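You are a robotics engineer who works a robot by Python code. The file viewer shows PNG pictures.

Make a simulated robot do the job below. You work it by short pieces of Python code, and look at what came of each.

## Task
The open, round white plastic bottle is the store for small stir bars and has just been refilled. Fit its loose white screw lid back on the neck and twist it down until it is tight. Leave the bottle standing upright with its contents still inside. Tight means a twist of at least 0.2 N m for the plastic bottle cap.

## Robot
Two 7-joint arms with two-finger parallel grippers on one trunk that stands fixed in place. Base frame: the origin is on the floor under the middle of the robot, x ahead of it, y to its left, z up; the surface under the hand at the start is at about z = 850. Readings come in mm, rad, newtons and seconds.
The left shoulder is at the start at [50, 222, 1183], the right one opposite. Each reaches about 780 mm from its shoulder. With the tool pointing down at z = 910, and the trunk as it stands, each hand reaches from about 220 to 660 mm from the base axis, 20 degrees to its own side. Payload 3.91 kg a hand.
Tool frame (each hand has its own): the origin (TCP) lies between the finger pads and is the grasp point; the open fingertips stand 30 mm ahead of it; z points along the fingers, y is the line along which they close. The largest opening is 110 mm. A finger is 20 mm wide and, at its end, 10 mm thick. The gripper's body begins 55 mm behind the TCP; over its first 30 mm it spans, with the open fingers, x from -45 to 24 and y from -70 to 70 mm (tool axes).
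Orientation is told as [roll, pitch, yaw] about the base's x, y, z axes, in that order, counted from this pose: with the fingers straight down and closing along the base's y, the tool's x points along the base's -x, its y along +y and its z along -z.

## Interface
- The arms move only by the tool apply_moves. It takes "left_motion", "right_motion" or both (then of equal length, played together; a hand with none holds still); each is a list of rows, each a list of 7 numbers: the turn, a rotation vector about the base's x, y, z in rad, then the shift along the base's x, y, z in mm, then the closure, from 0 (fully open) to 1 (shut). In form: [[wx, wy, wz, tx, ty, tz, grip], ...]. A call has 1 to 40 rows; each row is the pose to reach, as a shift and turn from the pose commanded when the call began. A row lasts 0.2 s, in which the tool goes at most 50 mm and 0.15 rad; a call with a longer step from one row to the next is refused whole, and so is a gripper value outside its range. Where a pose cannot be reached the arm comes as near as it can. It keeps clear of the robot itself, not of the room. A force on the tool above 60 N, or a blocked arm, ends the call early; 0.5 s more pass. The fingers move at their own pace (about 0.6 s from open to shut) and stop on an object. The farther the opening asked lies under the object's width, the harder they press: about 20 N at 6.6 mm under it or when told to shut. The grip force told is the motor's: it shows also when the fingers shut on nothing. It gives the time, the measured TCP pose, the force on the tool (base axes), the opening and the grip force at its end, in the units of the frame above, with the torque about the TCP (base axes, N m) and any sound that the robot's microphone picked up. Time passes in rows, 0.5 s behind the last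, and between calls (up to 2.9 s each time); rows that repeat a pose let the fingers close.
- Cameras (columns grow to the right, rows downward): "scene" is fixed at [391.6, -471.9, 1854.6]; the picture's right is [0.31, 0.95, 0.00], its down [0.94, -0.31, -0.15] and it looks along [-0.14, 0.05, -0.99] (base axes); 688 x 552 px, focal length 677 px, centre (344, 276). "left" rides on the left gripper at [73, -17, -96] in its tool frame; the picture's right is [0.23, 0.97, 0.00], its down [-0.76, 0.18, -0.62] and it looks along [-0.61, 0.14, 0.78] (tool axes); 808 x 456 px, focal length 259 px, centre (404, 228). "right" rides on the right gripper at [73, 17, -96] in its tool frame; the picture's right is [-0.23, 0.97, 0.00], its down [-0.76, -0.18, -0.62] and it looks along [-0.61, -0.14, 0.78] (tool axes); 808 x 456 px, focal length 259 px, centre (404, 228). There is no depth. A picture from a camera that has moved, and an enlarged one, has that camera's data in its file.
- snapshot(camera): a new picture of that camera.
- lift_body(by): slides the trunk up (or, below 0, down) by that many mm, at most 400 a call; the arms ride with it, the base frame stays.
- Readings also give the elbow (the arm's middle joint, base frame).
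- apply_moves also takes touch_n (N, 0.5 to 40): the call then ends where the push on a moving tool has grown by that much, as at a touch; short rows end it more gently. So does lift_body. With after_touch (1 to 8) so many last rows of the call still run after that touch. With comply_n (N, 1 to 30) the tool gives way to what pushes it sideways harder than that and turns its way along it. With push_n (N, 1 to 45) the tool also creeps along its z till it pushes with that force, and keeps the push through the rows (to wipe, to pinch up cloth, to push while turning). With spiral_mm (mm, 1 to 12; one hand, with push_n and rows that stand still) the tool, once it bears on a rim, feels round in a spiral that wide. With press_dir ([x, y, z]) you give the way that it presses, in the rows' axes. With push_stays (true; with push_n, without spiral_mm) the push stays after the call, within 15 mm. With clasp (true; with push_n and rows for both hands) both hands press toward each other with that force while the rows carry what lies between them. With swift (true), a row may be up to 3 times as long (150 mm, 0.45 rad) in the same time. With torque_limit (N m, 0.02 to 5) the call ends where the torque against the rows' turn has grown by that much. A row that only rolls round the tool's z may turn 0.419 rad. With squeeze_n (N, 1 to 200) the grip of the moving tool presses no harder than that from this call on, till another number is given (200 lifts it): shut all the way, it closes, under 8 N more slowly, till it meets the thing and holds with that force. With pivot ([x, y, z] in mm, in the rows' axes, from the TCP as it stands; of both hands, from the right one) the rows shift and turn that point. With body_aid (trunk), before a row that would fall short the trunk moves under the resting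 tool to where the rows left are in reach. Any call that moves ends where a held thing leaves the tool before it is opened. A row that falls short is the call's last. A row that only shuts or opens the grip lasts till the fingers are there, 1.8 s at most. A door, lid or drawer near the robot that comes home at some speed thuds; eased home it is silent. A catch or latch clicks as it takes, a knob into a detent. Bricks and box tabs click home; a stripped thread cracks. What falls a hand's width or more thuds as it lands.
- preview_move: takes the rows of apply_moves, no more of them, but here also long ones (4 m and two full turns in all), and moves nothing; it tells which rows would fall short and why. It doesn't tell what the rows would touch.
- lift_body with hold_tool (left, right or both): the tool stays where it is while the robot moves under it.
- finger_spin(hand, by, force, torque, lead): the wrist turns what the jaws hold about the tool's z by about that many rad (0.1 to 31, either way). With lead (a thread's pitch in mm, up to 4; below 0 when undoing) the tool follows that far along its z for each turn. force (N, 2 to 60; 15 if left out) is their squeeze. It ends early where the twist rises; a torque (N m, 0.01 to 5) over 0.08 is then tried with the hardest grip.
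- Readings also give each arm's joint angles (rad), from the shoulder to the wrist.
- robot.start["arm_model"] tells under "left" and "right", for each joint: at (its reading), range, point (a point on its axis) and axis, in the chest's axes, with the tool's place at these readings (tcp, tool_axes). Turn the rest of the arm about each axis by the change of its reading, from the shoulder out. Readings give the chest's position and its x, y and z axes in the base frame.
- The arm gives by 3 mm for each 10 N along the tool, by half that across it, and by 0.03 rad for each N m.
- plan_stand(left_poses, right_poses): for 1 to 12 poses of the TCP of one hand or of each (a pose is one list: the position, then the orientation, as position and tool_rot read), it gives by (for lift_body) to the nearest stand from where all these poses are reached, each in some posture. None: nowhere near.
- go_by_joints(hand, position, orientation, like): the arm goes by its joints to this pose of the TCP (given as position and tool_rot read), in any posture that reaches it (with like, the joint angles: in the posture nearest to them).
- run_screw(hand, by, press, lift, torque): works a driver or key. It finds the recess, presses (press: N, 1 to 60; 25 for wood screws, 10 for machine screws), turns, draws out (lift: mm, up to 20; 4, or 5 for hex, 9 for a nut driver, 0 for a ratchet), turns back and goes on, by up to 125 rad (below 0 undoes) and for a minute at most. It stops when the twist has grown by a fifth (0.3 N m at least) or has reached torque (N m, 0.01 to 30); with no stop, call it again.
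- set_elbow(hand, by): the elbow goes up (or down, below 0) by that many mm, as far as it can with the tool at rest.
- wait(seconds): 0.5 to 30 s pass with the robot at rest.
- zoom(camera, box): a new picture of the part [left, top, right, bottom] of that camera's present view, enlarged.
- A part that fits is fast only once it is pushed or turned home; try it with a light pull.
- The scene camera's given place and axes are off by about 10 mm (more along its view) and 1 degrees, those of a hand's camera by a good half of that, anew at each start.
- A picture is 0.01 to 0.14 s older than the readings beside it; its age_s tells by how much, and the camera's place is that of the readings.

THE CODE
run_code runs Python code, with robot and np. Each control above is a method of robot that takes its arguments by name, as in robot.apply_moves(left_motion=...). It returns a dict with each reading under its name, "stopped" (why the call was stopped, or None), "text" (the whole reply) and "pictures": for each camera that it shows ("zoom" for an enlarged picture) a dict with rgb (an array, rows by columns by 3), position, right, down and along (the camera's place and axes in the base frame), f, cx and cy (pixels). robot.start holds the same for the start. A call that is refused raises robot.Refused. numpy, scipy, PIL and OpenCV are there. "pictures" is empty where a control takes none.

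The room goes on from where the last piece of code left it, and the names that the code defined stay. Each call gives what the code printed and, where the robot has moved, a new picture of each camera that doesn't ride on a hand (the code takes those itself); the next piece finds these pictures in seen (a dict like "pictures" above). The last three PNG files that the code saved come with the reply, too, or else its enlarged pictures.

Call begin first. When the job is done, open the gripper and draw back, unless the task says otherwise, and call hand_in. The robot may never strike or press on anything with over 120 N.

Request:
begin()

```text
The code runs in /workdir/runs/start0.
time_s: 0.0
left_position: [340.9, -28.8, 1219.2]
left_tool_rot: [0.001, 0.002, 0.001]
left_ft_force: [-0.2, 0.4, 0.8]
left_moment: [0.02, 0.04, 0.0]
left_gripper_width: 109.9
left_grasp_force: 0.2
left_joint angles: [2.15, 0.162, -1.47, 1.553, -0.991, 1.752, -1.663]
left_elbow: [297.7, 251.4, 1349.0]
right_position: [358.7, -420.1, 1263.4]
right_tool_rot: [-0.002, 0.0, -0.001]
right_ft_force: [0.5, 0.3, -0.5]
right_moment: [0.01, -0.01, 0.0]
right_gripper_width: 110.2
right_grasp_force: 0.0
right_joint angles: [2.04, -0.25, 1.234, 1.51, 1.096, 2.011, 1.693]
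right_elbow: [307.9, -165.7, 1321.8]
trunk travel left (down, up): [-425.0, 57.0]
chest position: [-0.7, -0.3, 1182.7]
chest axes: [[1.0, 0.0, 0.0], [0.0, 1.0, 0.0], [0.0, 0.0, 1.0]]
at 0 s; pictures: scene
```

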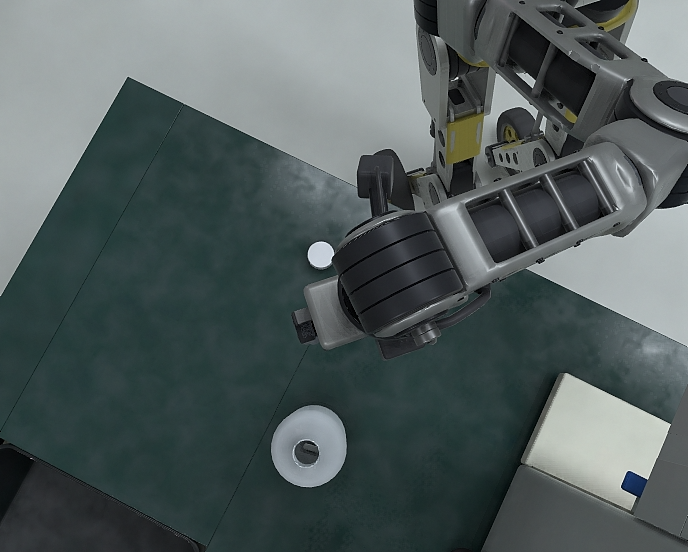

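```python
from PIL import Image
import json
def save(p,name):
    Image.fromarray(np.asarray(p['rgb']).astype(np.uint8)).save(name)
def info(p): return {k:(np.round(v,3).tolist() if k!='rgb' else v.shape) for k,v in p.items() if k in ('rgb','position','right','down','along','f','cx','cy')}
print(robot.start.keys())
print(robot.start['arm_model'])
for c in ('left','right'):
    r=robot.snapshot(camera=c); p=r['pictures'][c]; save(p,c+'.png'); print(info(p))
r=robot.zoom(camera='scene',box=[240,220,400,500]); save(r['pictures']['zoom'],'z.png'); print(info(r['pictures']['zoom']))
```

```text
dict_keys(['stopped', 'text', 'time_s', 'left_position', 'left_tool_rot', 'left_ft_force', 'left_moment', 'left_gripper_width', 'left_grasp_force', 'left_joint angles', 'left_elbow', 'right_position', 'right_tool_rot', 'right_ft_force', 'right_moment', 'right_gripper_width', 'right_grasp_force', 'right_joint angles', 'right_elbow', 'trunk travel left (down, up)', 'chest position', 'chest axes', 'pictures', 'arm_model'])
{'left': {'at': [2.15077, 0.16197, -1.47009, 1.55422, -0.99117, 1.75266, -1.66347], 'range': [[-1.15192, 2.96706], [-0.40143, 2.56563], [-2.56563, 2.56563], [0.03491, 2.51327], [-2.86234, 2.86234], [-2.00713, 2.00713], [-3.00197, 3.00197]], 'point': [[50.0, 157.8, 0.0], [50.0, 222.2, 0.0], [123.7, 236.6, 48.3], [297.3, 250.6, 164.4], [322.3, 163.9, 191.8], [340.5, -27.9, 227.2], [340.4, -27.9, 172.2]], 'axis': [[0.0, -1.0, 0.0], [-0.548, 0.0, 0.8365], [-0.8255, -0.1612, -0.5408], [0.5588, -0.0991, -0.8234], [-0.0928, 0.9791, -0.1809], [0.9956, 0.0942, -0.001], [0.001, 0.0001, 1.0]], 'slides': [False, False, False, False, False, False, False], 'tcp': [340.3, -27.9, 37.2], 'tool_axes': [[-1.0, -0.0016, 0.001], [-0.0016, 1.0, -0.0001], [-0.001, -0.0001, -1.0]]}, 'right':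 {'at': [2.04046, -0.24923, 1.23342, 1.50901, 1.09694, 2.00992, 1.69384], 'range': [[-1.15192, 2.96706], [-0.40143, 2.56563], [-2.56563, 2.56563], [0.03491, 2.51327], [-2.86234, 2.86234], [-2.00713, 2.00713], [-3.00197, 3.00197]], 'point': [[50.0, -157.8, 0.0], [50.0, -222.2, 0.0], [127.1, -200.2, 39.2], [308.3, -167.1, 138.6], [335.7, -243.8, 186.2], [357.5, -419.5, 269.7], [357.5, -419.6, 214.7]], 'axis': [[0.0, -1.0, 0.0], [0.4527, 0.0, -0.8917], [0.8641, 0.2467, 0.4387], [0.4999, -0.3208, -0.8045], [0.111, -0.8975, 0.4268], [0.9924, 0.1229, 0.0004], [0.0007, -0.0018, -1.0]], 'slides': [False, False, False, False, False, False, False], 'tcp': [357.6, -419.9, 79.7], 'tool_axes': [[-1.0, -0.0002, -0.0007], [-0.0002, 1.0, -0.0018], [0.0007, -0.0018, -1.0]]}}
{'position': [266.0, -44.8, 1317.2], 'right': [-0.228, 0.974, -0.001], 'down': [0.761, 0.179, 0.623], 'along': [0.607, 0.142, -0.782], 'f': 259.0, 'cx': 404.0, 'cy': 228.0, 'rgb': (456, 808, 3)}
{'position': [286.1, -403.3, 1358.8], 'right': [0.227, 0.974, -0.003], 'down': [0.761, -0.176, 0.624], 'along': [0.608, -0.144, -0.781], 'f': 259.0, 'cx': 404.0, 'cy': 228.0, 'rgb': (456, 808, 3)}
{'position': [391.6, -471.9, 1854.6], 'right': [0.31, 0.951, 0.0], 'down': [0.94, -0.306, -0.15], 'along': [-0.143, 0.046, -0.989], 'f': 1335.4, 'cx': 391.3, 'cy': 110.4, 'rgb': (552, 688, 3)}
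at 0 s; pictures: left.png, right.png, z.png
```

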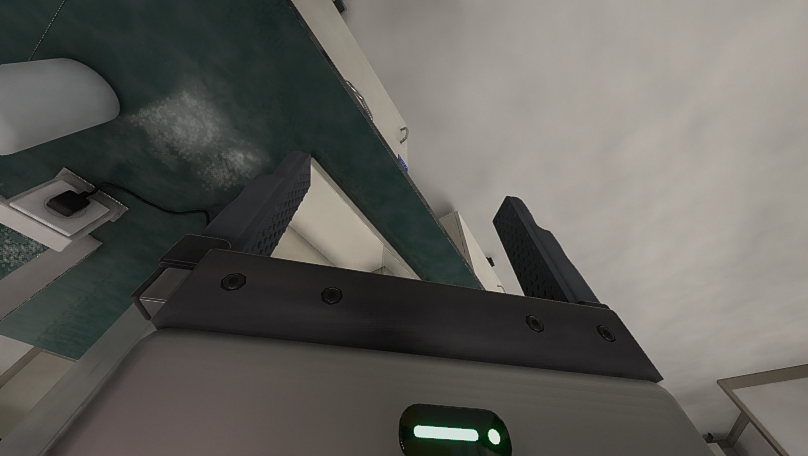

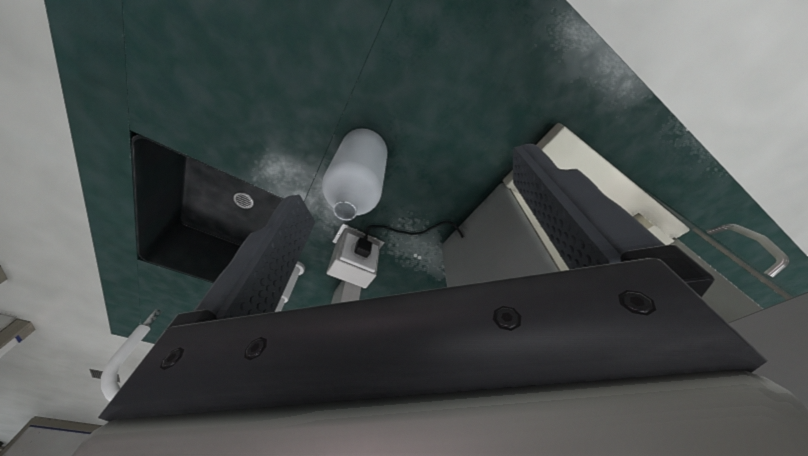

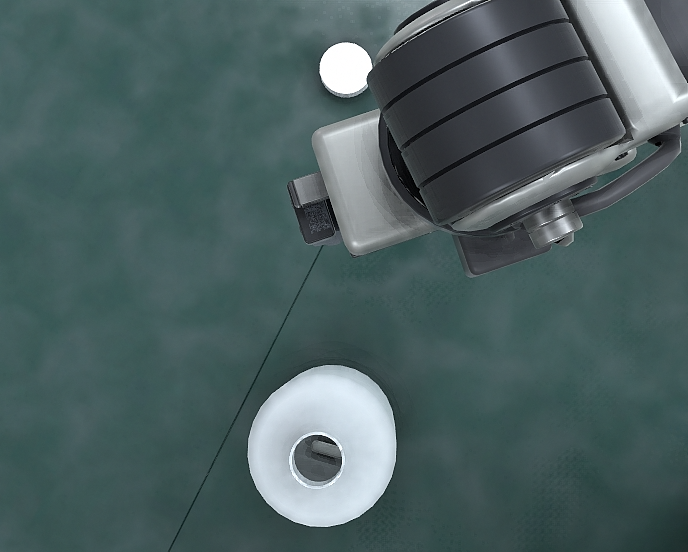

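```python
from scipy.spatial.transform import Rotation as Rot
def ray(p,u,v):
    d=np.array(p['along'])+(u-p['cx'])/p['f']*np.array(p['right'])+(v-p['cy'])/p['f']*np.array(p['down'])
    return np.array(p['position'],float),d/np.linalg.norm(d)
def atz(p,u,v,z):
    o,d=ray(p,u,v); return o+d*(z-o[2])/d[2]
def proj(p,X):
    q=np.array(X,float)-np.array(p['position']); w=q@np.array(p['along'])
    return np.array([p['cx']+p['f']*(q@np.array(p['right']))/w, p['cy']+p['f']*(q@np.array(p['down']))/w])
def tri(rays):
    A=np.zeros((3,3));b=np.zeros(3)
    for o,d in rays:
        M=np.eye(3)-np.outer(d,d);A+=M;b+=M@o
    X=np.linalg.solve(A,b)
    return X,[float(np.linalg.norm(np.cross(X-o,d))) for o,d in rays]
S=robot.start['pictures']['scene']
R0=robot.snapshot(camera='right')['pictures']['right']
print('neck',tri([ray(S,306,452),ray(R0,345,210)]))
print('lid',atz(S,320,254,865))
for uv in [(128,77),(355,185),(530,270),(688,345),(0,295),(562,373),(520,465),(670,425),(205,548),(0,440)]:
    print(uv,atz(S,*uv,850).round())
r=robot.zoom(camera='right',box=[290,110,420,240]); save(r['pictures']['zoom'],'z.png')
r=robot.zoom(camera='scene',box=[260,395,360,495]); save(r['pictures']['zoom'],'z2.png')
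r=robot.zoom(camera='scene',box=[280,215,360,295]); save(r['pictures']['zoom'],'z3.png')
```

```text
neck (array([ 459.21314581, -532.59633798, 1069.85865057]), [6.261009134560351, 6.261009134560589])
lid [ 206.21684923 -449.0151253   865.        ]
(128, 77) [-159. -649.  850.]
(355, 185) [ 118. -365.  850.]
(530, 270) [ 324. -156.  850.]
(688, 345) [502.  27. 850.]
(0, 295) [ 115. -922.  850.]
(562, 373) [ 483. -165.  850.]
(520, 465) [ 586. -269.  850.]
(670, 425) [601. -42. 850.]
(205, 548) [ 556. -732.  850.]
(0, 440) [ 321. -972.  850.]
at 0 s; pictures: z.png, z2.png, z3.png
```

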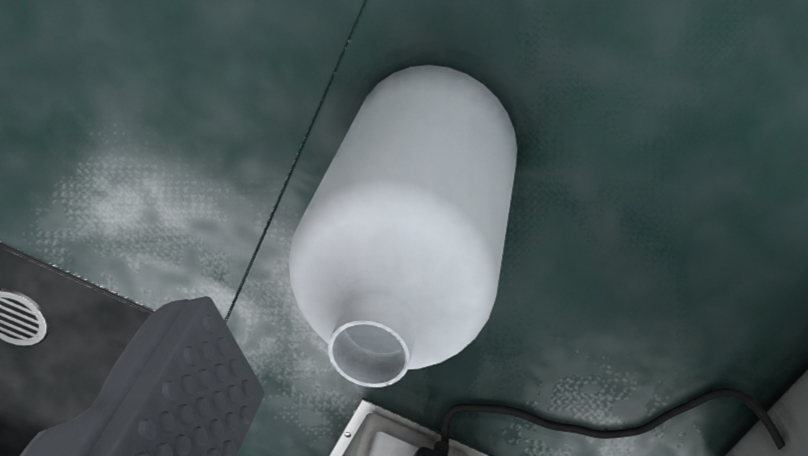

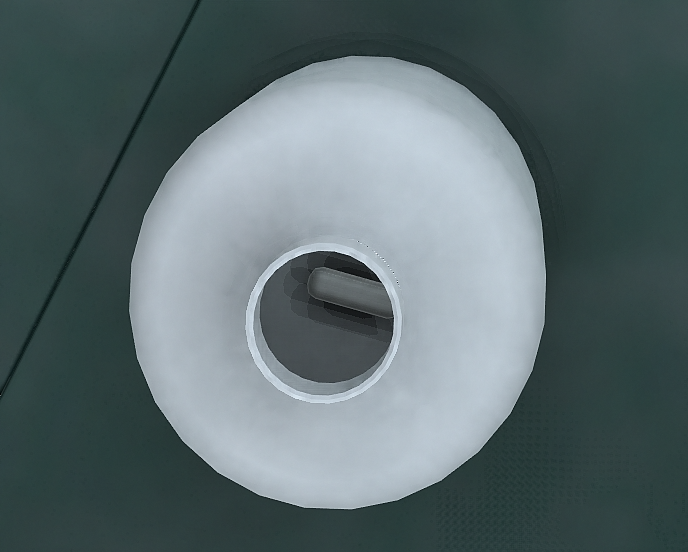

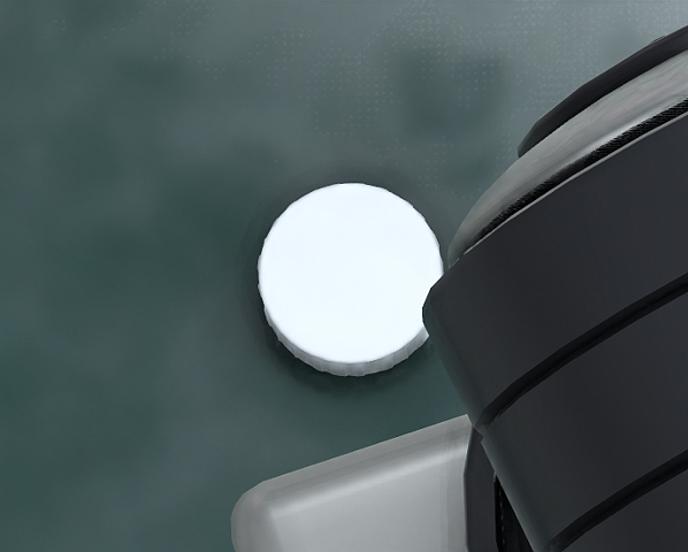

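```python
RD=np.diag([-1.,1,-1])
def Rm(rpy): return Rot.from_euler('xyz',rpy).as_matrix()@RD
def rpy(R): return Rot.from_matrix(R@RD.T).as_euler('xyz')
ST={'last':robot.start}
GR={'left':0.0,'right':0.0}
def upd(r):
    if 'right_position' in r: ST['last']=r
    return r
def pose(h):
    r=ST['last']; return np.array(r[h+'_position'],float),Rm(r[h+'_tool_rot'])
def show(r,hs=('left','right')):
    print('t',r.get('time_s'),'stopped:',r.get('stopped'))
    for h in hs:
        print(' ',h,r[h+'_position'],r[h+'_tool_rot'],'F',r[h+'_ft_force'],'M',r[h+'_moment'],'w',r[h+'_gripper_width'],'g',r[h+'_grasp_force'],'el',r[h+'_elbow'],'q',r[h+'_joint angles'])
    for k in r:
        if 'sound' in k: print(k,r[k])
def rows_to(h,pos=None,R=None,grip=None,step=30,astep=0.1,hold=1,ease=True):
    p0,R0_=pose(h)
    dp=np.zeros(3) if pos is None else np.array(pos,float)-p0
    w=np.zeros(3) if R is None else Rot.from_matrix(R@R0_.T).as_rotvec()
    g=GR[h] if grip is None else grip
    k=1.5 if ease else 1
    n=int(max(1,np.ceil(k*np.linalg.norm(dp)/step),np.ceil(k*np.linalg.norm(w)/astep)))
    n=min(n,40-hold)
    rows=[]
    for i in range(1,n+1):
        s=i/n
        if ease: s=s*s*(3-2*s)
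        rows.append([*(w*s),*(dp*s),g])
    rows+= [rows[-1]]*hold
    return [[float(x) for x in r] for r in rows]
def move(h,pos=None,R=None,grip=None,step=40,astep=0.13,hold=1,ease=True,quiet=False,**kw):
    rows=rows_to(h,pos,R,grip,step,astep,hold,ease)
    r=upd(robot.apply_moves(**{h+'_motion':rows},**kw))
    if grip is not None: GR[h]=grip
    if not quiet or r['stopped']: show(r,(h,))
    return r
def prev(h,pos=None,R=None):
    r=robot.preview_move(**{h+'_motion':rows_to(h,pos,R,None,40,0.13,0)}); print(r['text']); return r
def Rz_(a): return Rot.from_euler('z',a).as_matrix()
def Rdown(yaw): return Rz_(yaw)@RD
def Rside(az,tilt=0.0):
    # fingers point along azimuth az, tilted down by tilt; camera on top
    z=np.array([np.cos(az)*np.cos(tilt),np.sin(az)*np.cos(tilt),-np.sin(tilt)])
    x=np.array([np.cos(az)*np.sin(tilt),np.sin(az)*np.sin(tilt),np.cos(tilt)])
    return np.column_stack([x,np.cross(z,x),z])
def snap(c,name=None):
    r=robot.snapshot(camera=c); p=r['pictures'][c]
    if name: save(p,name)
    return p
for P,az in [((459,-535,950),-1.08),((420,-500,950),-1.1),((360,-380,940),-1.1),((340,-330,940),-1.1),((340,-330,940),-0.8)]:
    r=robot.plan_stand(left_poses=[[*P,*[float(x) for x in rpy(Rside(az))]]],right_poses=[[P[0],P[1],1070,0,0,0]])
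    print(P,az,r['text'])
prev('right',(206,-449,1000),Rdown(0))
prev('right',(459,-535,1150),Rdown(0))
```

```text
solution.py:74: UserWarning: Gimbal lock detected. Setting third angle to zero since it is not possible to uniquely determine all angles.
(459, -535, 950) -1.08 by: None
(420, -500, 950) -1.1 by: None
(360, -380, 940) -1.1 by: None
(340, -330, 940) -1.1 by: -100.0
(340, -330, 940) -0.8 by: None
every row is in reach
every row is in reach
at 0 s; pictures: scene
```

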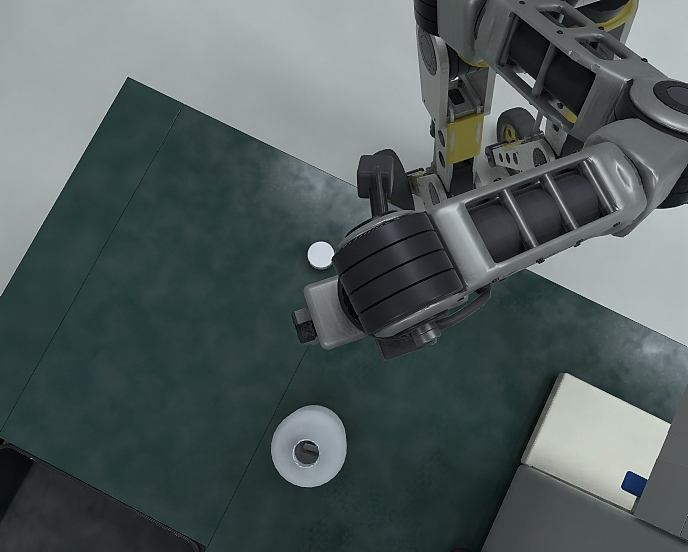

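```python
import warnings; warnings.filterwarnings('ignore')
from scipy.optimize import least_squares
AM=robot.start['arm_model']
def rod(a,t):
    K=np.array([[0,-a[2],a[1]],[a[2],0,-a[0]],[-a[1],a[0],0]]); return np.eye(3)+np.sin(t)*K+(1-np.cos(t))*K@K
def fk(h,q,cz=1182.7,full=False):
    m=AM[h]; R=np.eye(3); t=np.zeros(3); pts=[]
    for i in range(7):
        a=np.array(m['axis'][i]);a=a/np.linalg.norm(a);p=np.array(m['point'][i])
        pts.append(R@p+t+[0,0,cz])
        Ri=rod(a,q[i]-m['at'][i]); t=R@(p-Ri@p)+t; R=R@Ri
    P=R@np.array(m['tcp'])+t+[0,0,cz]; Rt=R@np.array(m['tool_axes']).T
    return (P,Rt,pts) if full else (P,Rt)
def ik(h,P,R,cz=1182.7,q0=None,margin=0.05):
    m=AM[h]; rg=np.array(m['range']); lo=rg[:,0]+margin; hi=rg[:,1]-margin
    q0=np.clip(np.array(m['at'] if q0 is None else q0),lo+1e-3,hi-1e-3)
    def f(q):
        p,r=fk(h,q,cz); return np.r_[(p-P)/200,Rot.from_matrix(r@R.T).as_rotvec(),0.002*(q-q0)]
    s=least_squares(f,q0,bounds=(lo,hi),max_nfev=60)
    e=f(s.x); return s.x,np.linalg.norm(e[:3])*200,np.linalg.norm(e[3:6])
import time
t0=time.time()
for P in [(340,-330,960),(330,-280,960),(360,-250,960),(300,-300,960)]:
  for az in (-1.4,-1.1,-0.8):
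    out=[]
    for cz in (1183,1080):
      for tilt in (0,0.3):
        q,e,a=ik('left',np.array(P),Rside(az,tilt),cz)
        out.append((cz,tilt,round(e),round(a,2)))
    print(P,az,out,q.round(2))
print(time.time()-t0)
```

```text
(340, -330, 960) -1.4 [(1183, 0, 0, np.float64(0.0)), (1183, 0.3, 0, np.float64(0.0)), (1080, 0, 0, np.float64(0.0)), (1080, 0.3, 0, np.float64(0.0))] [ 0.88 -0.31 -1.18  1.48 -2.47  0.74  0.09]
(340, -330, 960) -1.1 [(1183, 0, 0, np.float64(0.0)), (1183, 0.3, 0, np.float64(0.0)), (1080, 0, 0, np.float64(0.0)), (1080, 0.3, 3, np.float64(0.05))] [ 1.57 -0.33 -1.74  1.53 -2.81  0.76  1.45]
(340, -330, 960) -0.8 [(1183, 0, 4, np.float64(0.01)), (1183, 0.3, 9, np.float64(0.03)), (1080, 0, 10, np.float64(0.04)), (1080, 0.3, 22, np.float64(0.11))] [ 1.54 -0.35 -1.7   1.59 -2.81  1.04  1.52]
(330, -280, 960) -1.4 [(1183, 0, 0, np.float64(0.0)), (1183, 0.3, 0, np.float64(0.0)), (1080, 0, 0, np.float64(0.0)), (1080, 0.3, 0, np.float64(0.0))] [ 1.76 -0.14 -1.94  1.72 -0.08 -0.38 -1.21]
(330, -280, 960) -1.1 [(1183, 0, 0, np.float64(0.0)), (1183, 0.3, 0, np.float64(0.0)), (1080, 0, 0, np.float64(0.0)), (1080, 0.3, 5, np.float64(0.07))] [ 1.37 -0.15 -1.6   1.77 -2.81  0.88  1.19]
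(330, -280, 960) -0.8 [(1183, 0, 0, np.float64(0.0)), (1183, 0.3, 0, np.float64(0.0)), (1080, 0, 0, np.float64(0.0)), (1080, 0.3, 4, np.float64(0.03))] [ 1.74 -0.35 -1.84  1.75 -2.81  1.18  1.82]
(360, -250, 960) -1.4 [(1183, 0, 0, np.float64(0.0)), (1183, 0.3, 0, np.float64(0.0)), (1080, 0, 0, np.float64(0.0)), (1080, 0.3, 0, np.float64(0.0))] [ 0.92 -0.04 -1.18  1.73 -2.34  0.74  0.12]
(360, -250, 960) -1.1 [(1183, 0, 0, np.float64(0.0)), (1183, 0.3, 0, np.float64(0.0)), (1080, 0, 0, np.float64(0.0)), (1080, 0.3, 2, np.float64(0.03))] [ 0.98 -0.07 -1.3   1.82 -2.81  0.9   0.69]
(360, -250, 960) -0.8 [(1183, 0, 0, np.float64(0.0)), (1183, 0.3, 0, np.float64(0.0)), (1080, 0, 0, np.float64(0.0)), (1080, 0.3, 0, np.float64(0.0))] [ 2.01 -0.35 -2.03  1.81 -2.81  1.06  2.16]
(300, -300, 960) -1.4 [(1183, 0, 0, np.float64(0.0)), (1183, 0.3, 0, np.float64(0.0)), (1080, 0, 0, np.float64(0.0)), (1080, 0.3, 0, np.float64(0.0))] [ 1.78 -0.23 -1.93  1.72 -0.02 -0.47 -1.22]
(300, -300, 960) -1.1 [(1183, 0, 0, np.float64(0.0)), (1183, 0.3, 0, np.float64(0.0)), (1080, 0, 0, np.float64(0.0)), (1080, 0.3, 5, np.float64(0.07))] [ 1.83 -0.35 -1.87  1.75 -2.81  0.87  1.81]
(300, -300, 960) -0.8 [(1183, 0, 0, np.float64(0.0)), (1183, 0.3, 0, np.float64(0.0)), (1080, 0, 0, np.float64(0.0)), (1080, 0.3, 17, np.float64(0.09))] [ 1.61 -0.35 -1.74  1.77 -2.81  1.2   1.66]
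2.4167211055755615
at 0 s; pictures: none, as the robot has not moved
```

```python
V={}
def view(name,h='right',fn=None):
    r=robot.snapshot(camera=h); p=r['pictures'][h]
    V[name]=dict(p=p,pose=pose(h)); 
    if fn: save(p,fn)
    return p
def zoomv(name,box,h='right',fn=None):
    r=robot.zoom(camera=h,box=[int(b) for b in box]); p=r['pictures']['zoom']
    V[name]=dict(p=p,pose=pose(h))
    if fn: save(p,fn)
    return p
move('right',(206,-449,1060),Rdown(0))
p=view('a',fn='a.png')
move('right',(206,-449,950),Rdown(0))
p=view('b',fn='b.png')
print(proj(p,(206,-449,865)))
```

```text
t 2.4 stopped: None
  right [205.3, -448.5, 1059.6] [0.0, -0.001, 0.001] F [0.5, 0.0, 0.0] M [-0.01, -0.01, 0.0] w 110.2 g 0.0 el [326.5, -189.0, 1285.5] q [1.916, -0.176, 1.531, 2.279, 1.248, 1.428, 1.054]
t 3.8 stopped: None
  right [205.1, -449.6, 949.8] [-0.002, 0.0, -0.001] F [0.0, -0.5, -1.2] M [0.0, 0.02, 0.03] w 110.2 g 0.0 el [346.2, -209.5, 1220.3] q [1.721, -0.103, 1.84, 2.29, 1.625, 1.281, 0.965]
[404.48343438 151.5217234 ]
at 4 s; pictures: scene, a.png, b.png
```

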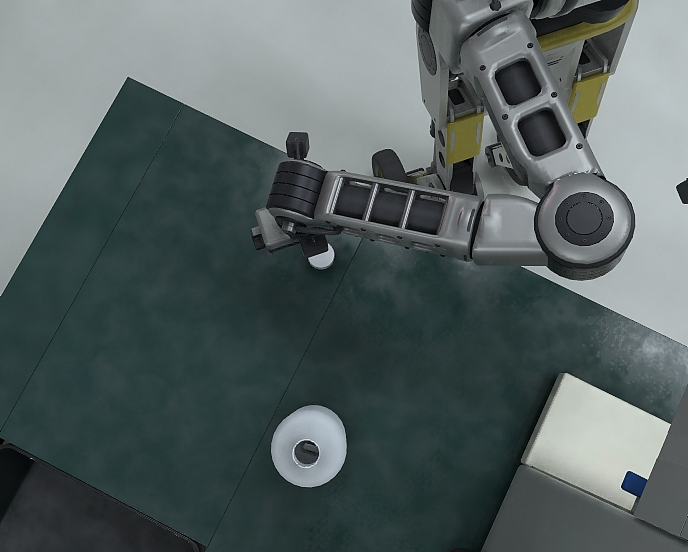

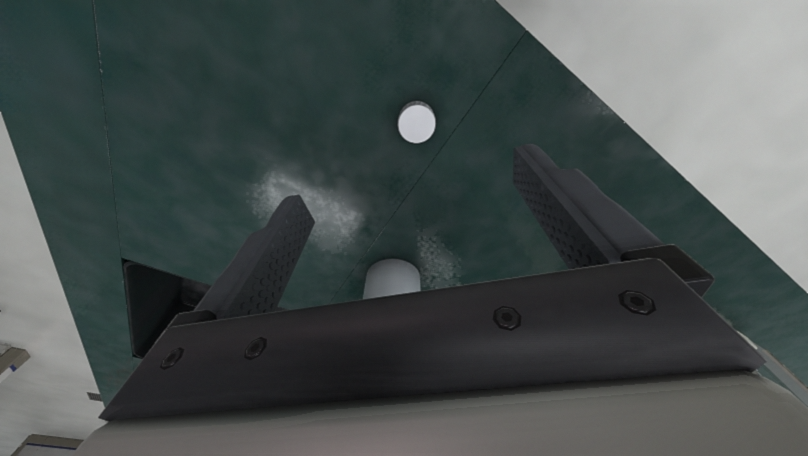

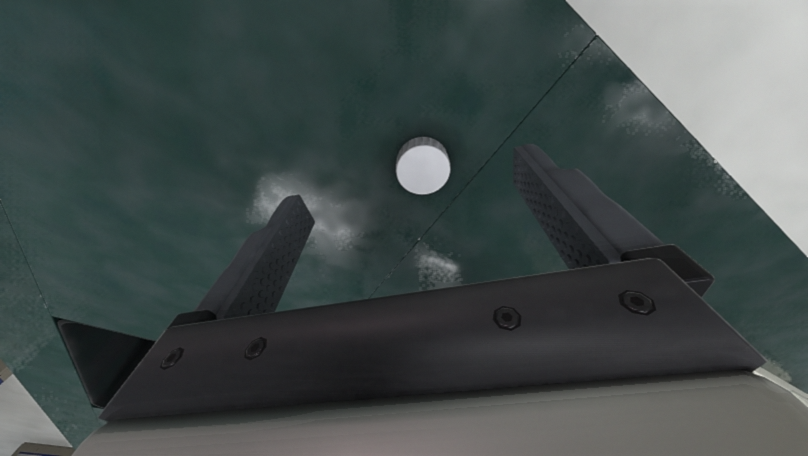

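```python
import cv2
from scipy import ndimage as ndi
def lidview(name,guess):
    p=snap('right'); g=np.asarray(p['rgb']).astype(float).min(2)
    m=g>150; lab,n=ndi.label(m); uv=proj(p,guess)
    best=None
    for i in range(1,n+1):
        ys,xs=np.nonzero(lab==i)
        if 300<len(ys)<9000:
            d=np.hypot(xs.mean()-uv[0],ys.mean()-uv[1])
            if best is None or d<best[0]: best=(d,xs.mean(),ys.mean(),len(ys))
    print(name,'blob',np.round(best,1),'pred',uv.round(1))
    u,v=best[1:3]
    return zoomv(name,[u-80,v-45,u+80,v+45])
L0=atz(V['b']['p'],423,169,867); print(L0)
lidview('l0',L0)
for i,(d,z,yaw) in enumerate([((0,0),950,0.8),((0,0),950,1.5),((0,0),1040,0.8),((40,-60),960,0),((0,60),960,0),((0,0),950,-0.8),((0,0),1040,-0.4),((0,0),915,0)]):
    move('right',(L0[0]+d[0],L0[1]+d[1],z),Rdown(yaw),quiet=True,hold=2)
    lidview('l%d'%(i+1),L0)
show(ST['last'],('right',))
ims=[cv2.resize(np.asarray(V['l%d'%i]['p']['rgb']).astype(np.uint8),(404,228)) for i in range(9)]
Image.fromarray(np.vstack([np.hstack(ims[i*3:i*3+3]) for i in range(3)])).save('m.png')
save(V['l8']['p'],'z.png')
```

```text
[ 221.50205114 -438.41390101  867.        ]
l0 blob [3.000e-01 4.230e+02 1.693e+02 2.009e+03] pred [423. 169.]
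l1 blob [   7.2  399.7  147.  2366. ] pred [405.2 151.6]
l2 blob [  10.3  398.2  145.5 2317. ] pred [404.5 153.6]
l3 blob [   6.1  402.2  113.  1316. ] pred [405.8 117.9]
l4 blob [   6.4  483.6   60.2 3916. ] pred [482.8  66.5]
l5 blob [   3.4  324.3  162.4 1850. ] pred [327.6 162.9]
l6 blob [   5.2  406.4  151.2 2386. ] pred [401.6 153.3]
l7 blob [   2.5  406.6  115.7 1294. ] pred [406.1 118.1]
l8 blob [1.000e+00 4.022e+02 1.700e+02 3.124e+03] pred [403.  170.7]
t 21.5 stopped: None
  right [224.2, -439.6, 913.7] [0.004, 0.006, -0.002] F [-1.0, 0.1, -0.3] M [-0.03, 0.02, -0.02] w 110.2 g 0.1 el [307.8, -275.1, 1329.8] q [2.128, 0.126, 2.236, 2.244, 1.482, 0.681, 1.018]
at 21 s; pictures: scene, m.png, z.png
```

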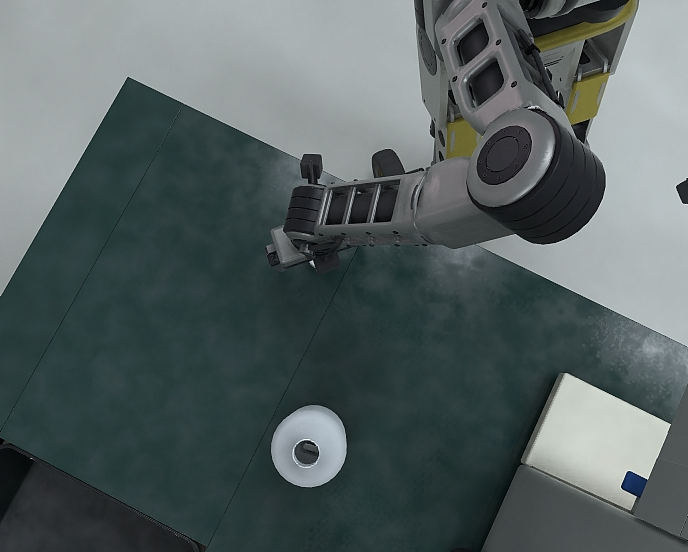

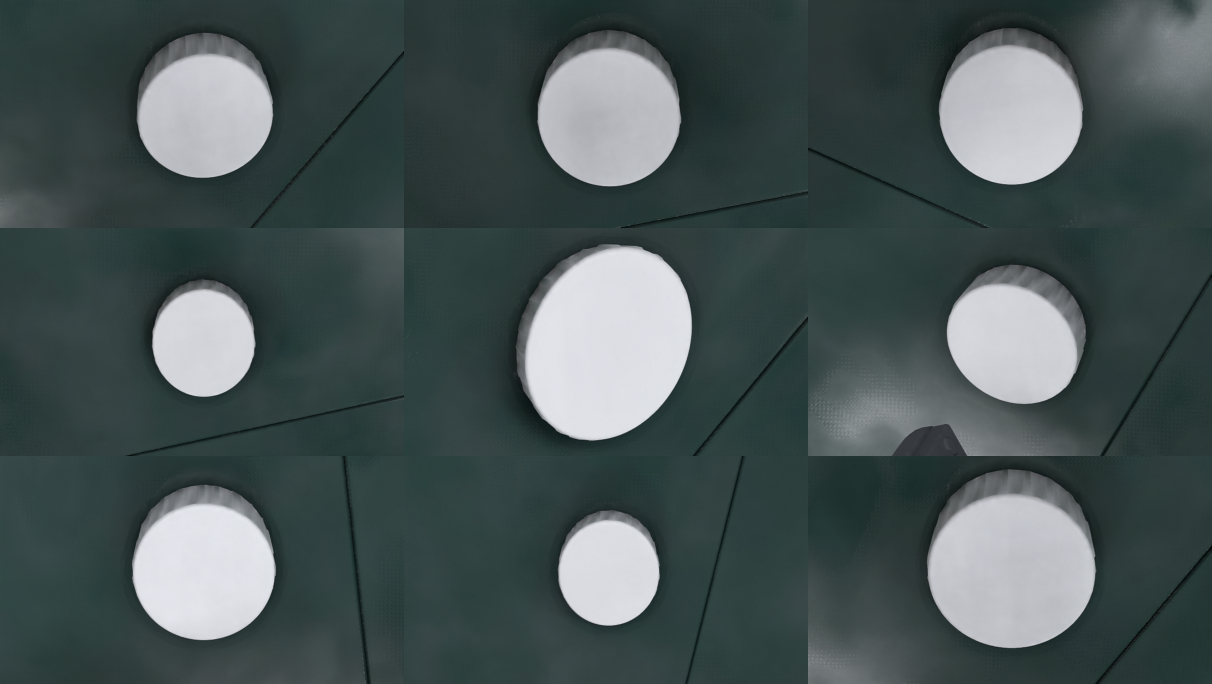

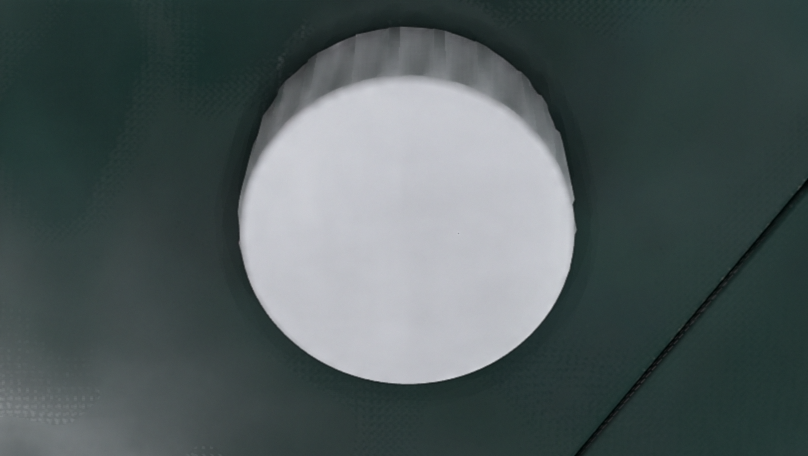

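```python
def topcontour(p,frac=0.8):
    g=cv2.GaussianBlur(np.asarray(p['rgb']).astype(np.float32)[:,:,0],(0,0),1.2)
    c=np.median(g[200:260,380:430]); 
    m=g>c*frac; lab,n=ndi.label(m); m=ndi.binary_fill_holes(lab==lab[228,404])
    cs,_=cv2.findContours(m.astype(np.uint8),cv2.RETR_EXTERNAL,cv2.CHAIN_APPROX_NONE)
    c=max(cs,key=len)[:,0,:].astype(float)+0.5
    return c[::max(1,len(c)//60)]
def corr(v,cal):
    # corrected camera dict; cal = translation(3) & rotvec(3) in the tool frame
    p=v['p']; P,R=v['pose']
    Q=Rot.from_rotvec(R@cal[3:6]).as_matrix()
    return dict(position=np.array(p['position'])+R@cal[:3],right=Q@np.array(p['right']),down=Q@np.array(p['down']),along=Q@np.array(p['along']),f=p['f'],cx=p['cx'],cy=p['cy'],rgb=p['rgb'])
def backz(p,uv,z):
    d=np.array(p['along'])[None]+((uv[:,0]-p['cx'])/p['f'])[:,None]*np.array(p['right'])[None]+((uv[:,1]-p['cy'])/p['f'])[:,None]*np.array(p['down'])[None]
    o=np.array(p['position']); return o+d*((z-o[2])/d[:,2])[:,None]
LC={k:topcontour(V[k]['p']) for k in ['l%d'%i for i in range(9)]}
def res(x,per=False):
    cal=x[:6]; C=x[6:9]; r=x[9]; out=[]
    for k,uv in LC.items():
        X=backz(corr(V[k],cal),uv,C[2]); e=np.linalg.norm(X[:,:2]-C[:2],axis=1)-r
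        out.append(e/np.sqrt(len(e))*3)
    return np.r_[np.concatenate(out),cal[:3]/5,cal[3:]/0.01]
s=least_squares(res,np.r_[np.zeros(6),L0,20]); print(s.x.round(4), s.cost)
print('sd',np.sqrt(np.diag(np.linalg.inv(s.jac.T@s.jac))).round(4))
CAL=s.x[:6]; LID=s.x[6:9]
def fitc(X):
    A=np.c_[2*X[:,:2],np.ones(len(X))]; b=(X[:,:2]**2).sum(1); c=np.linalg.lstsq(A,b,rcond=None)[0]; return c[:2],np.sqrt(c[2]+c[0]**2+c[1]**2)
for k,uv in LC.items():
    c,r=fitc(backz(corr(V[k],CAL),uv,LID[2])); print(k,c.round(2),round(r,2),V[k]['pose'][0])
p=corr(V['l8'],CAL)
for z in (845,848,850,852,855,858): 
    X=atz(p,412,27,z); print(z,np.linalg.norm(X[:2]-LID[:2]))
```

```text
[-4.356700e+00 -1.301900e+00 -3.270000e-01  1.500000e-03 -9.200000e-03
  7.700000e-03  2.257494e+02 -4.405761e+02  8.735286e+02  1.913300e+01] 5.7767385218631935
sd [9.0630e-01 8.3070e-01 4.9622e+00 3.5000e-03 3.7000e-03 4.4000e-03
 2.6330e-01 2.6190e-01 5.1003e+00 1.4740e-01]
l0 [ 226.61 -440.59] 19.18 [ 205.1 -449.6  949.8]
l1 [ 225.59 -440.73] 19.12 [ 222.6 -437.9  950.2]
l2 [ 226.02 -440.44] 19.06 [ 221.2 -437.6  950.8]
l3 [ 225.37 -440.33] 19.11 [ 221.8 -439.9 1038.8]
l4 [ 225.42 -441.09] 19.17 [ 259.9 -498.7  959.8]
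l5 [ 225.51 -440.55] 19.14 [ 222.9 -376.6  961.6]
l6 [ 226.07 -440.35] 19.26 [ 221.5 -439.6  947.6]
l7 [ 225.46 -440.76] 19.1 [ 218.9 -437.2 1040.8]
l8 [ 225.68 -440.31] 19.02 [ 224.2 -439.6  913.7]
845 15.18013627002852
848 16.161593061678037
850 16.81598954904094
852 17.47044995944745
855 18.45224555202783
858 19.434150146107335
at 21 s; pictures: none, as the robot has not moved
```

```python
move('right',(LID[0],LID[1],900),Rdown(0),grip=0.4,hold=3)
r=move('right',(LID[0],LID[1],872),Rdown(0),step=2,ease=False,touch_n=3)
print(r['text'])
view('t',fn='a.png')
```

```text
t 22.3 stopped: None
  right [224.0, -440.9, 900.6] [0.001, -0.005, -0.003] F [0.8, -0.3, -0.3] M [0.0, 0.04, -0.02] w 65.5 g 0.0 el [306.5, -285.7, 1318.3] q [2.101, 0.161, 2.269, 2.231, 1.55, 0.658, 0.96]
t 25.6 stopped: stopped in row 14 (right hand): the force on the tool changed by as much as was asked; the commanded pose now lies on the row's line, as far along as the tool got
  right [226.5, -438.9, 880.5] [0.003, -0.005, 0.004] F [0.8, 0.1, 1.1] M [0.01, 0.02, -0.01] w 65.5 g 0.1 el [312.6, -295.0, 1301.7] q [2.044, 0.195, 2.323, 2.197, 1.63, 0.634, 0.901]
time_s: 25.6
left_position: [340.8, -28.6, 1219.2]
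left_tool_rot: [0.001, 0.002, 0.001]
left_ft_force: [0.5, 0.1, -0.2]
left_moment: [-0.02, 0.01, 0.04]
left_gripper_width: 109.9
left_grasp_force: 0.0
left_joint angles: [2.15, 0.162, -1.47, 1.555, -0.991, 1.752, -1.663]
left_elbow: [297.3, 249.7, 1348.9]
right_position: [226.5, -438.9, 880.5]
right_tool_rot: [0.003, -0.005, 0.004]
right_ft_force: [0.8, 0.1, 1.1]
right_moment: [0.01, 0.02, -0.01]
right_gripper_width: 65.5
right_grasp_force: 0.1
right_joint angles: [2.044, 0.195, 2.323, 2.197, 1.63, 0.634, 0.901]
right_elbow: [312.6, -295.0, 1301.7]
right joints allow a turn about the tool's z of: [2.094, -4.014]
trunk travel left (down, up): [-426.0, 57.0]
chest position: [0.3, 0.9, 1183.6]
chest axes: [[1.0, 0.0, 0.0001], [0.0, 1.0, -0.0001], [-0.0001, 0.0001, 1.0]]
stopped in row 14 (right hand): the force on the tool changed by as much as was asked; the commanded pose now lies on the row's line, as far along as the tool got
at 26 s; pictures: scene, a.png
```

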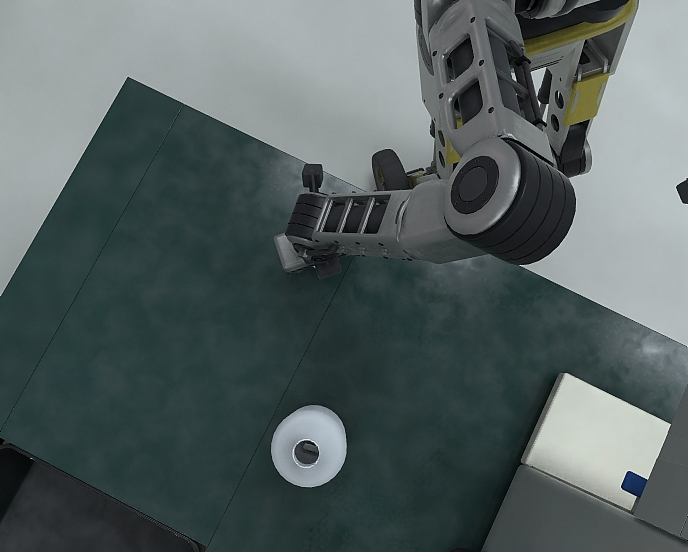

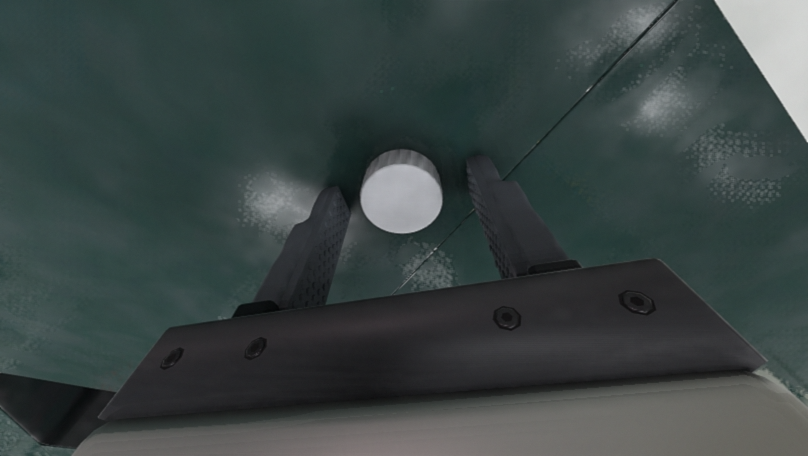

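```python
zoomv('l9',[402-80,198-50,402+80,198+40]); LC['l9']=topcontour(V['l9']['p'])
def res2(x): return np.r_[res(x),(x[8]-866.5)/0.3]
s=least_squares(res2,np.r_[CAL,LID,19.1]); print(s.x.round(4), s.cost); CAL=s.x[:6]; LID=s.x[6:9]
move('right',(LID[0],LID[1],1000),Rdown(0),quiet=True,hold=0)
move('right',(300,-470,1170),Rdown(0),quiet=True,hold=0,grip=0)
move('right',(470,-530,1170),Rdown(0),hold=2)
p=view('n',fn='a.png')
uv=proj(corr(V['n'],CAL),(470,-528,1065)); print(uv)
zoomv('n0',[uv[0]-80,uv[1]-45,uv[0]+80,uv[1]+45],fn='z.png')
```

```text
[-4.874400e+00 -7.114000e-01  6.076500e+00  4.100000e-03 -5.800000e-03
  7.600000e-03  2.256798e+02 -4.406160e+02  8.665212e+02  1.916230e+01] 9.971761981770541
t 31.0 stopped: None
  right [470.9, -529.1, 1171.3] [0.002, -0.001, -0.002] F [-0.4, -0.2, -0.4] M [0.0, -0.04, -0.01] w 109.6 g 0.0 el [297.3, -297.2, 1328.5] q [2.101, 0.194, 1.845, 0.85, 0.942, 1.653, 2.149]
[406.14893562 133.70241711]
at 31 s; pictures: scene, a.png, z.png
```

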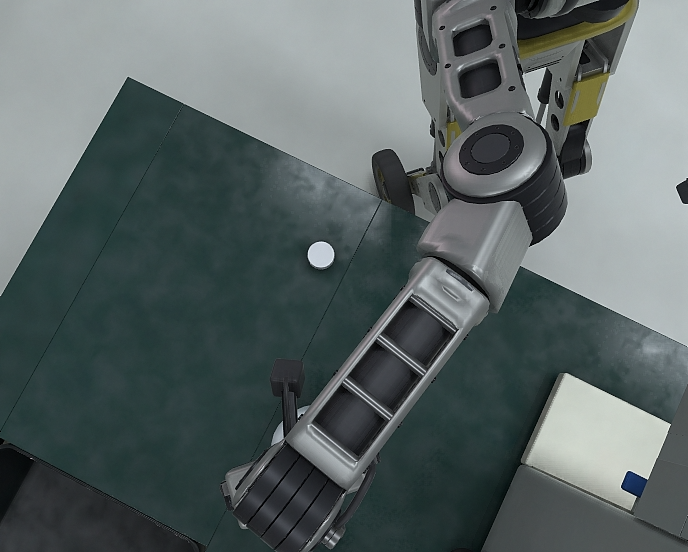

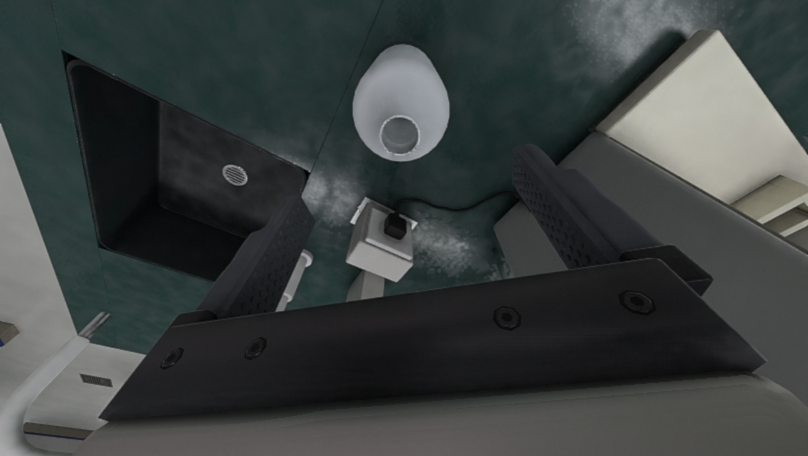

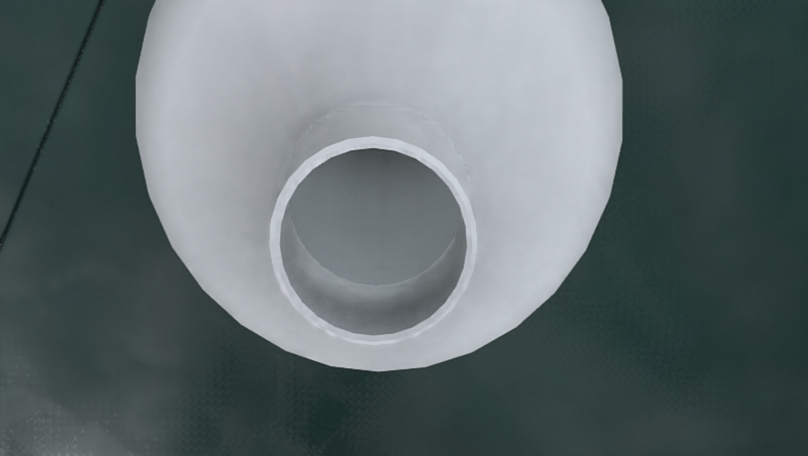

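```python
def neckview(name,N,half=56):
    P,R=pose('right'); p=snap('right'); uv=proj(corr(dict(p=p,pose=(P,R)),CAL),N)
    return zoomv(name,[uv[0]-half*808/456*0.8,uv[1]-half*0.8,uv[0]+half*808/456*0.8,uv[1]+half*0.8])
def rimpts(v,N,r=14.5,span=3.5,n=48):
    # inner edge of rim: strongest dark->bright step going outward
    p=corr(v,CAL); g=cv2.GaussianBlur(np.asarray(p['rgb']).astype(np.float32).mean(2),(0,0),1.0); out=[]
    for a in np.linspace(0,2*np.pi,n,endpoint=False):
        rs=np.linspace(r-span,r+span,141)
        uv=np.array([proj(p,np.array(N)+[rr*np.cos(a),rr*np.sin(a),0]) for rr in rs])
        I=ndi.map_coordinates(g,[uv[:,1]-0.5,uv[:,0]-0.5],order=1,mode='nearest'); d=np.gradient(ndi.gaussian_filter1d(I,2))
        out.append(uv[np.argmax(d)])
    return np.array(out)
N=atz(corr(V['n0'],CAL),373,241,1065); print(N)
for i,(P,yaw) in enumerate([((430,-500,1160),0),((440,-570,1160),0),((465,-532,1150),-0.85),((465,-532,1135),0)]):
    move('right',P,Rdown(yaw),quiet=True,hold=2); neckview('n%d'%(i+1),N)
ims=[cv2.resize(np.asarray(V['n%d'%i]['p']['rgb']).astype(np.uint8),(606,342)) for i in range(1,5)]
Image.fromarray(np.vstack([np.hstack(ims[i*2:i*2+2]) for i in range(2)])).save('m.png')
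show(ST['last'],('right',))
```

```text
[ 470.24488185 -532.92445711 1065.        ]
t 38.0 stopped: None
  right [464.7, -531.7, 1134.6] [0.004, 0.001, 0.0] F [-0.4, 0.4, 0.2] M [0.01, 0.01, 0.0] w 109.6 g 0.1 el [306.8, -290.4, 1318.0] q [2.073, 0.168, 1.887, 0.965, 0.942, 1.557, 2.094]
at 38 s; pictures: scene, m.png
```

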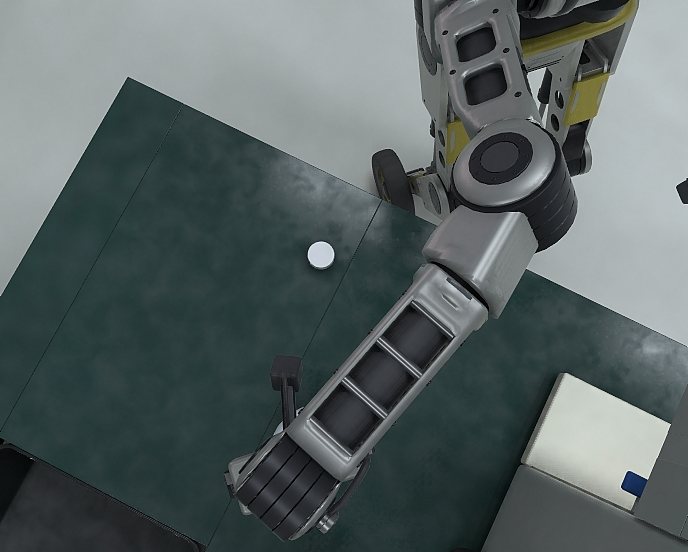

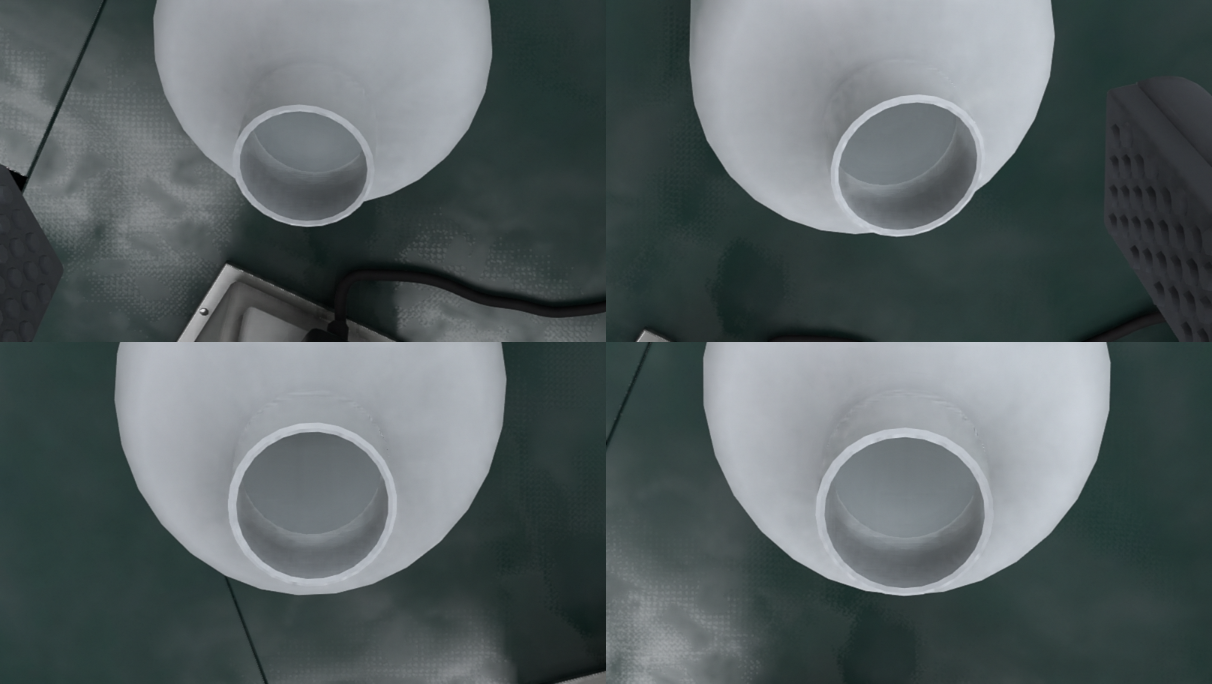

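```python
cen={'n0':(373,241),'n1':(404,221),'n2':(402,221),'n3':(417,218),'n4':(398,226)}
N,e=tri([ray(corr(V[k],CAL),*uv) for k,uv in cen.items()]); print(N,np.round(e,2))
NC={k:rimpts(V[k],N,15,4) for k in cen}
def res3(x):
    out=[res2(x[:10])]
    for k,uv in NC.items():
        X=backz(corr(V[k],x[:6]),uv,x[12]); e=np.linalg.norm(X[:,:2]-x[10:12],axis=1)-x[13]
        out.append(e/np.sqrt(len(e))*3)
    return np.concatenate(out)
s=least_squares(res3,np.r_[CAL,LID,19.1,N,15],loss='soft_l1'); print(s.x.round(4), s.cost)
CAL=s.x[:6]; LID=s.x[6:9]; N=s.x[10:13]; N_ORIG=N.copy()
for k,uv in NC.items():
    X=backz(corr(V[k],CAL),uv,N[2]); c,r=fitc(X); print(k,c.round(2),round(r,2),np.std(np.linalg.norm(X[:,:2]-c,axis=1)).round(2))
def drawc(p,circles,fn):
    im=np.asarray(p['rgb']).astype(np.uint8).copy()
    for C,r,col in circles:
        for a in np.linspace(0,2*np.pi,72,endpoint=False):
            u=proj(p,np.array(C)+[r*np.cos(a),r*np.sin(a),0])
            if np.all(np.abs(u)<5000): cv2.circle(im,(int(u[0]),int(u[1])),1,col,-1)
    Image.fromarray(im).save(fn)
drawc(corr(V['n1'],CAL),[(N,s.x[13],(255,0,0)),(N,s.x[13]+1.6,(0,255,0)),(N-[0,0,20],s.x[13]+1.6,(0,0,255))],'z.png')
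drawc(corr(V['n'],CAL),[([N[0],N[1],850.5],46,(255,0,0)),([N[0],N[1],1010],46,(0,255,0))],'a.png')
```

```text
[ 471.89892866 -533.51630289 1059.16753295] [0.31 0.58 0.66 0.62 0.77]
[-4.9774000e+00 -4.3940000e-01  6.2608000e+00  5.0000000e-03
 -6.0000000e-03  8.1000000e-03  2.2571410e+02 -4.4052860e+02
  8.6651500e+02  1.9146300e+01  4.7232650e+02 -5.3354560e+02
  1.0599127e+03  1.4301800e+01] 13.31502414134491
n0 [ 472.79 -533.47] 14.27 0.03
n1 [ 471.9  -533.77] 14.31 0.04
n2 [ 472.16 -533.03] 14.35 0.04
n3 [ 472.1  -533.18] 14.28 0.03
n4 [ 472.7  -534.29] 14.33 0.03
at 38 s; pictures: z.png, a.png
```

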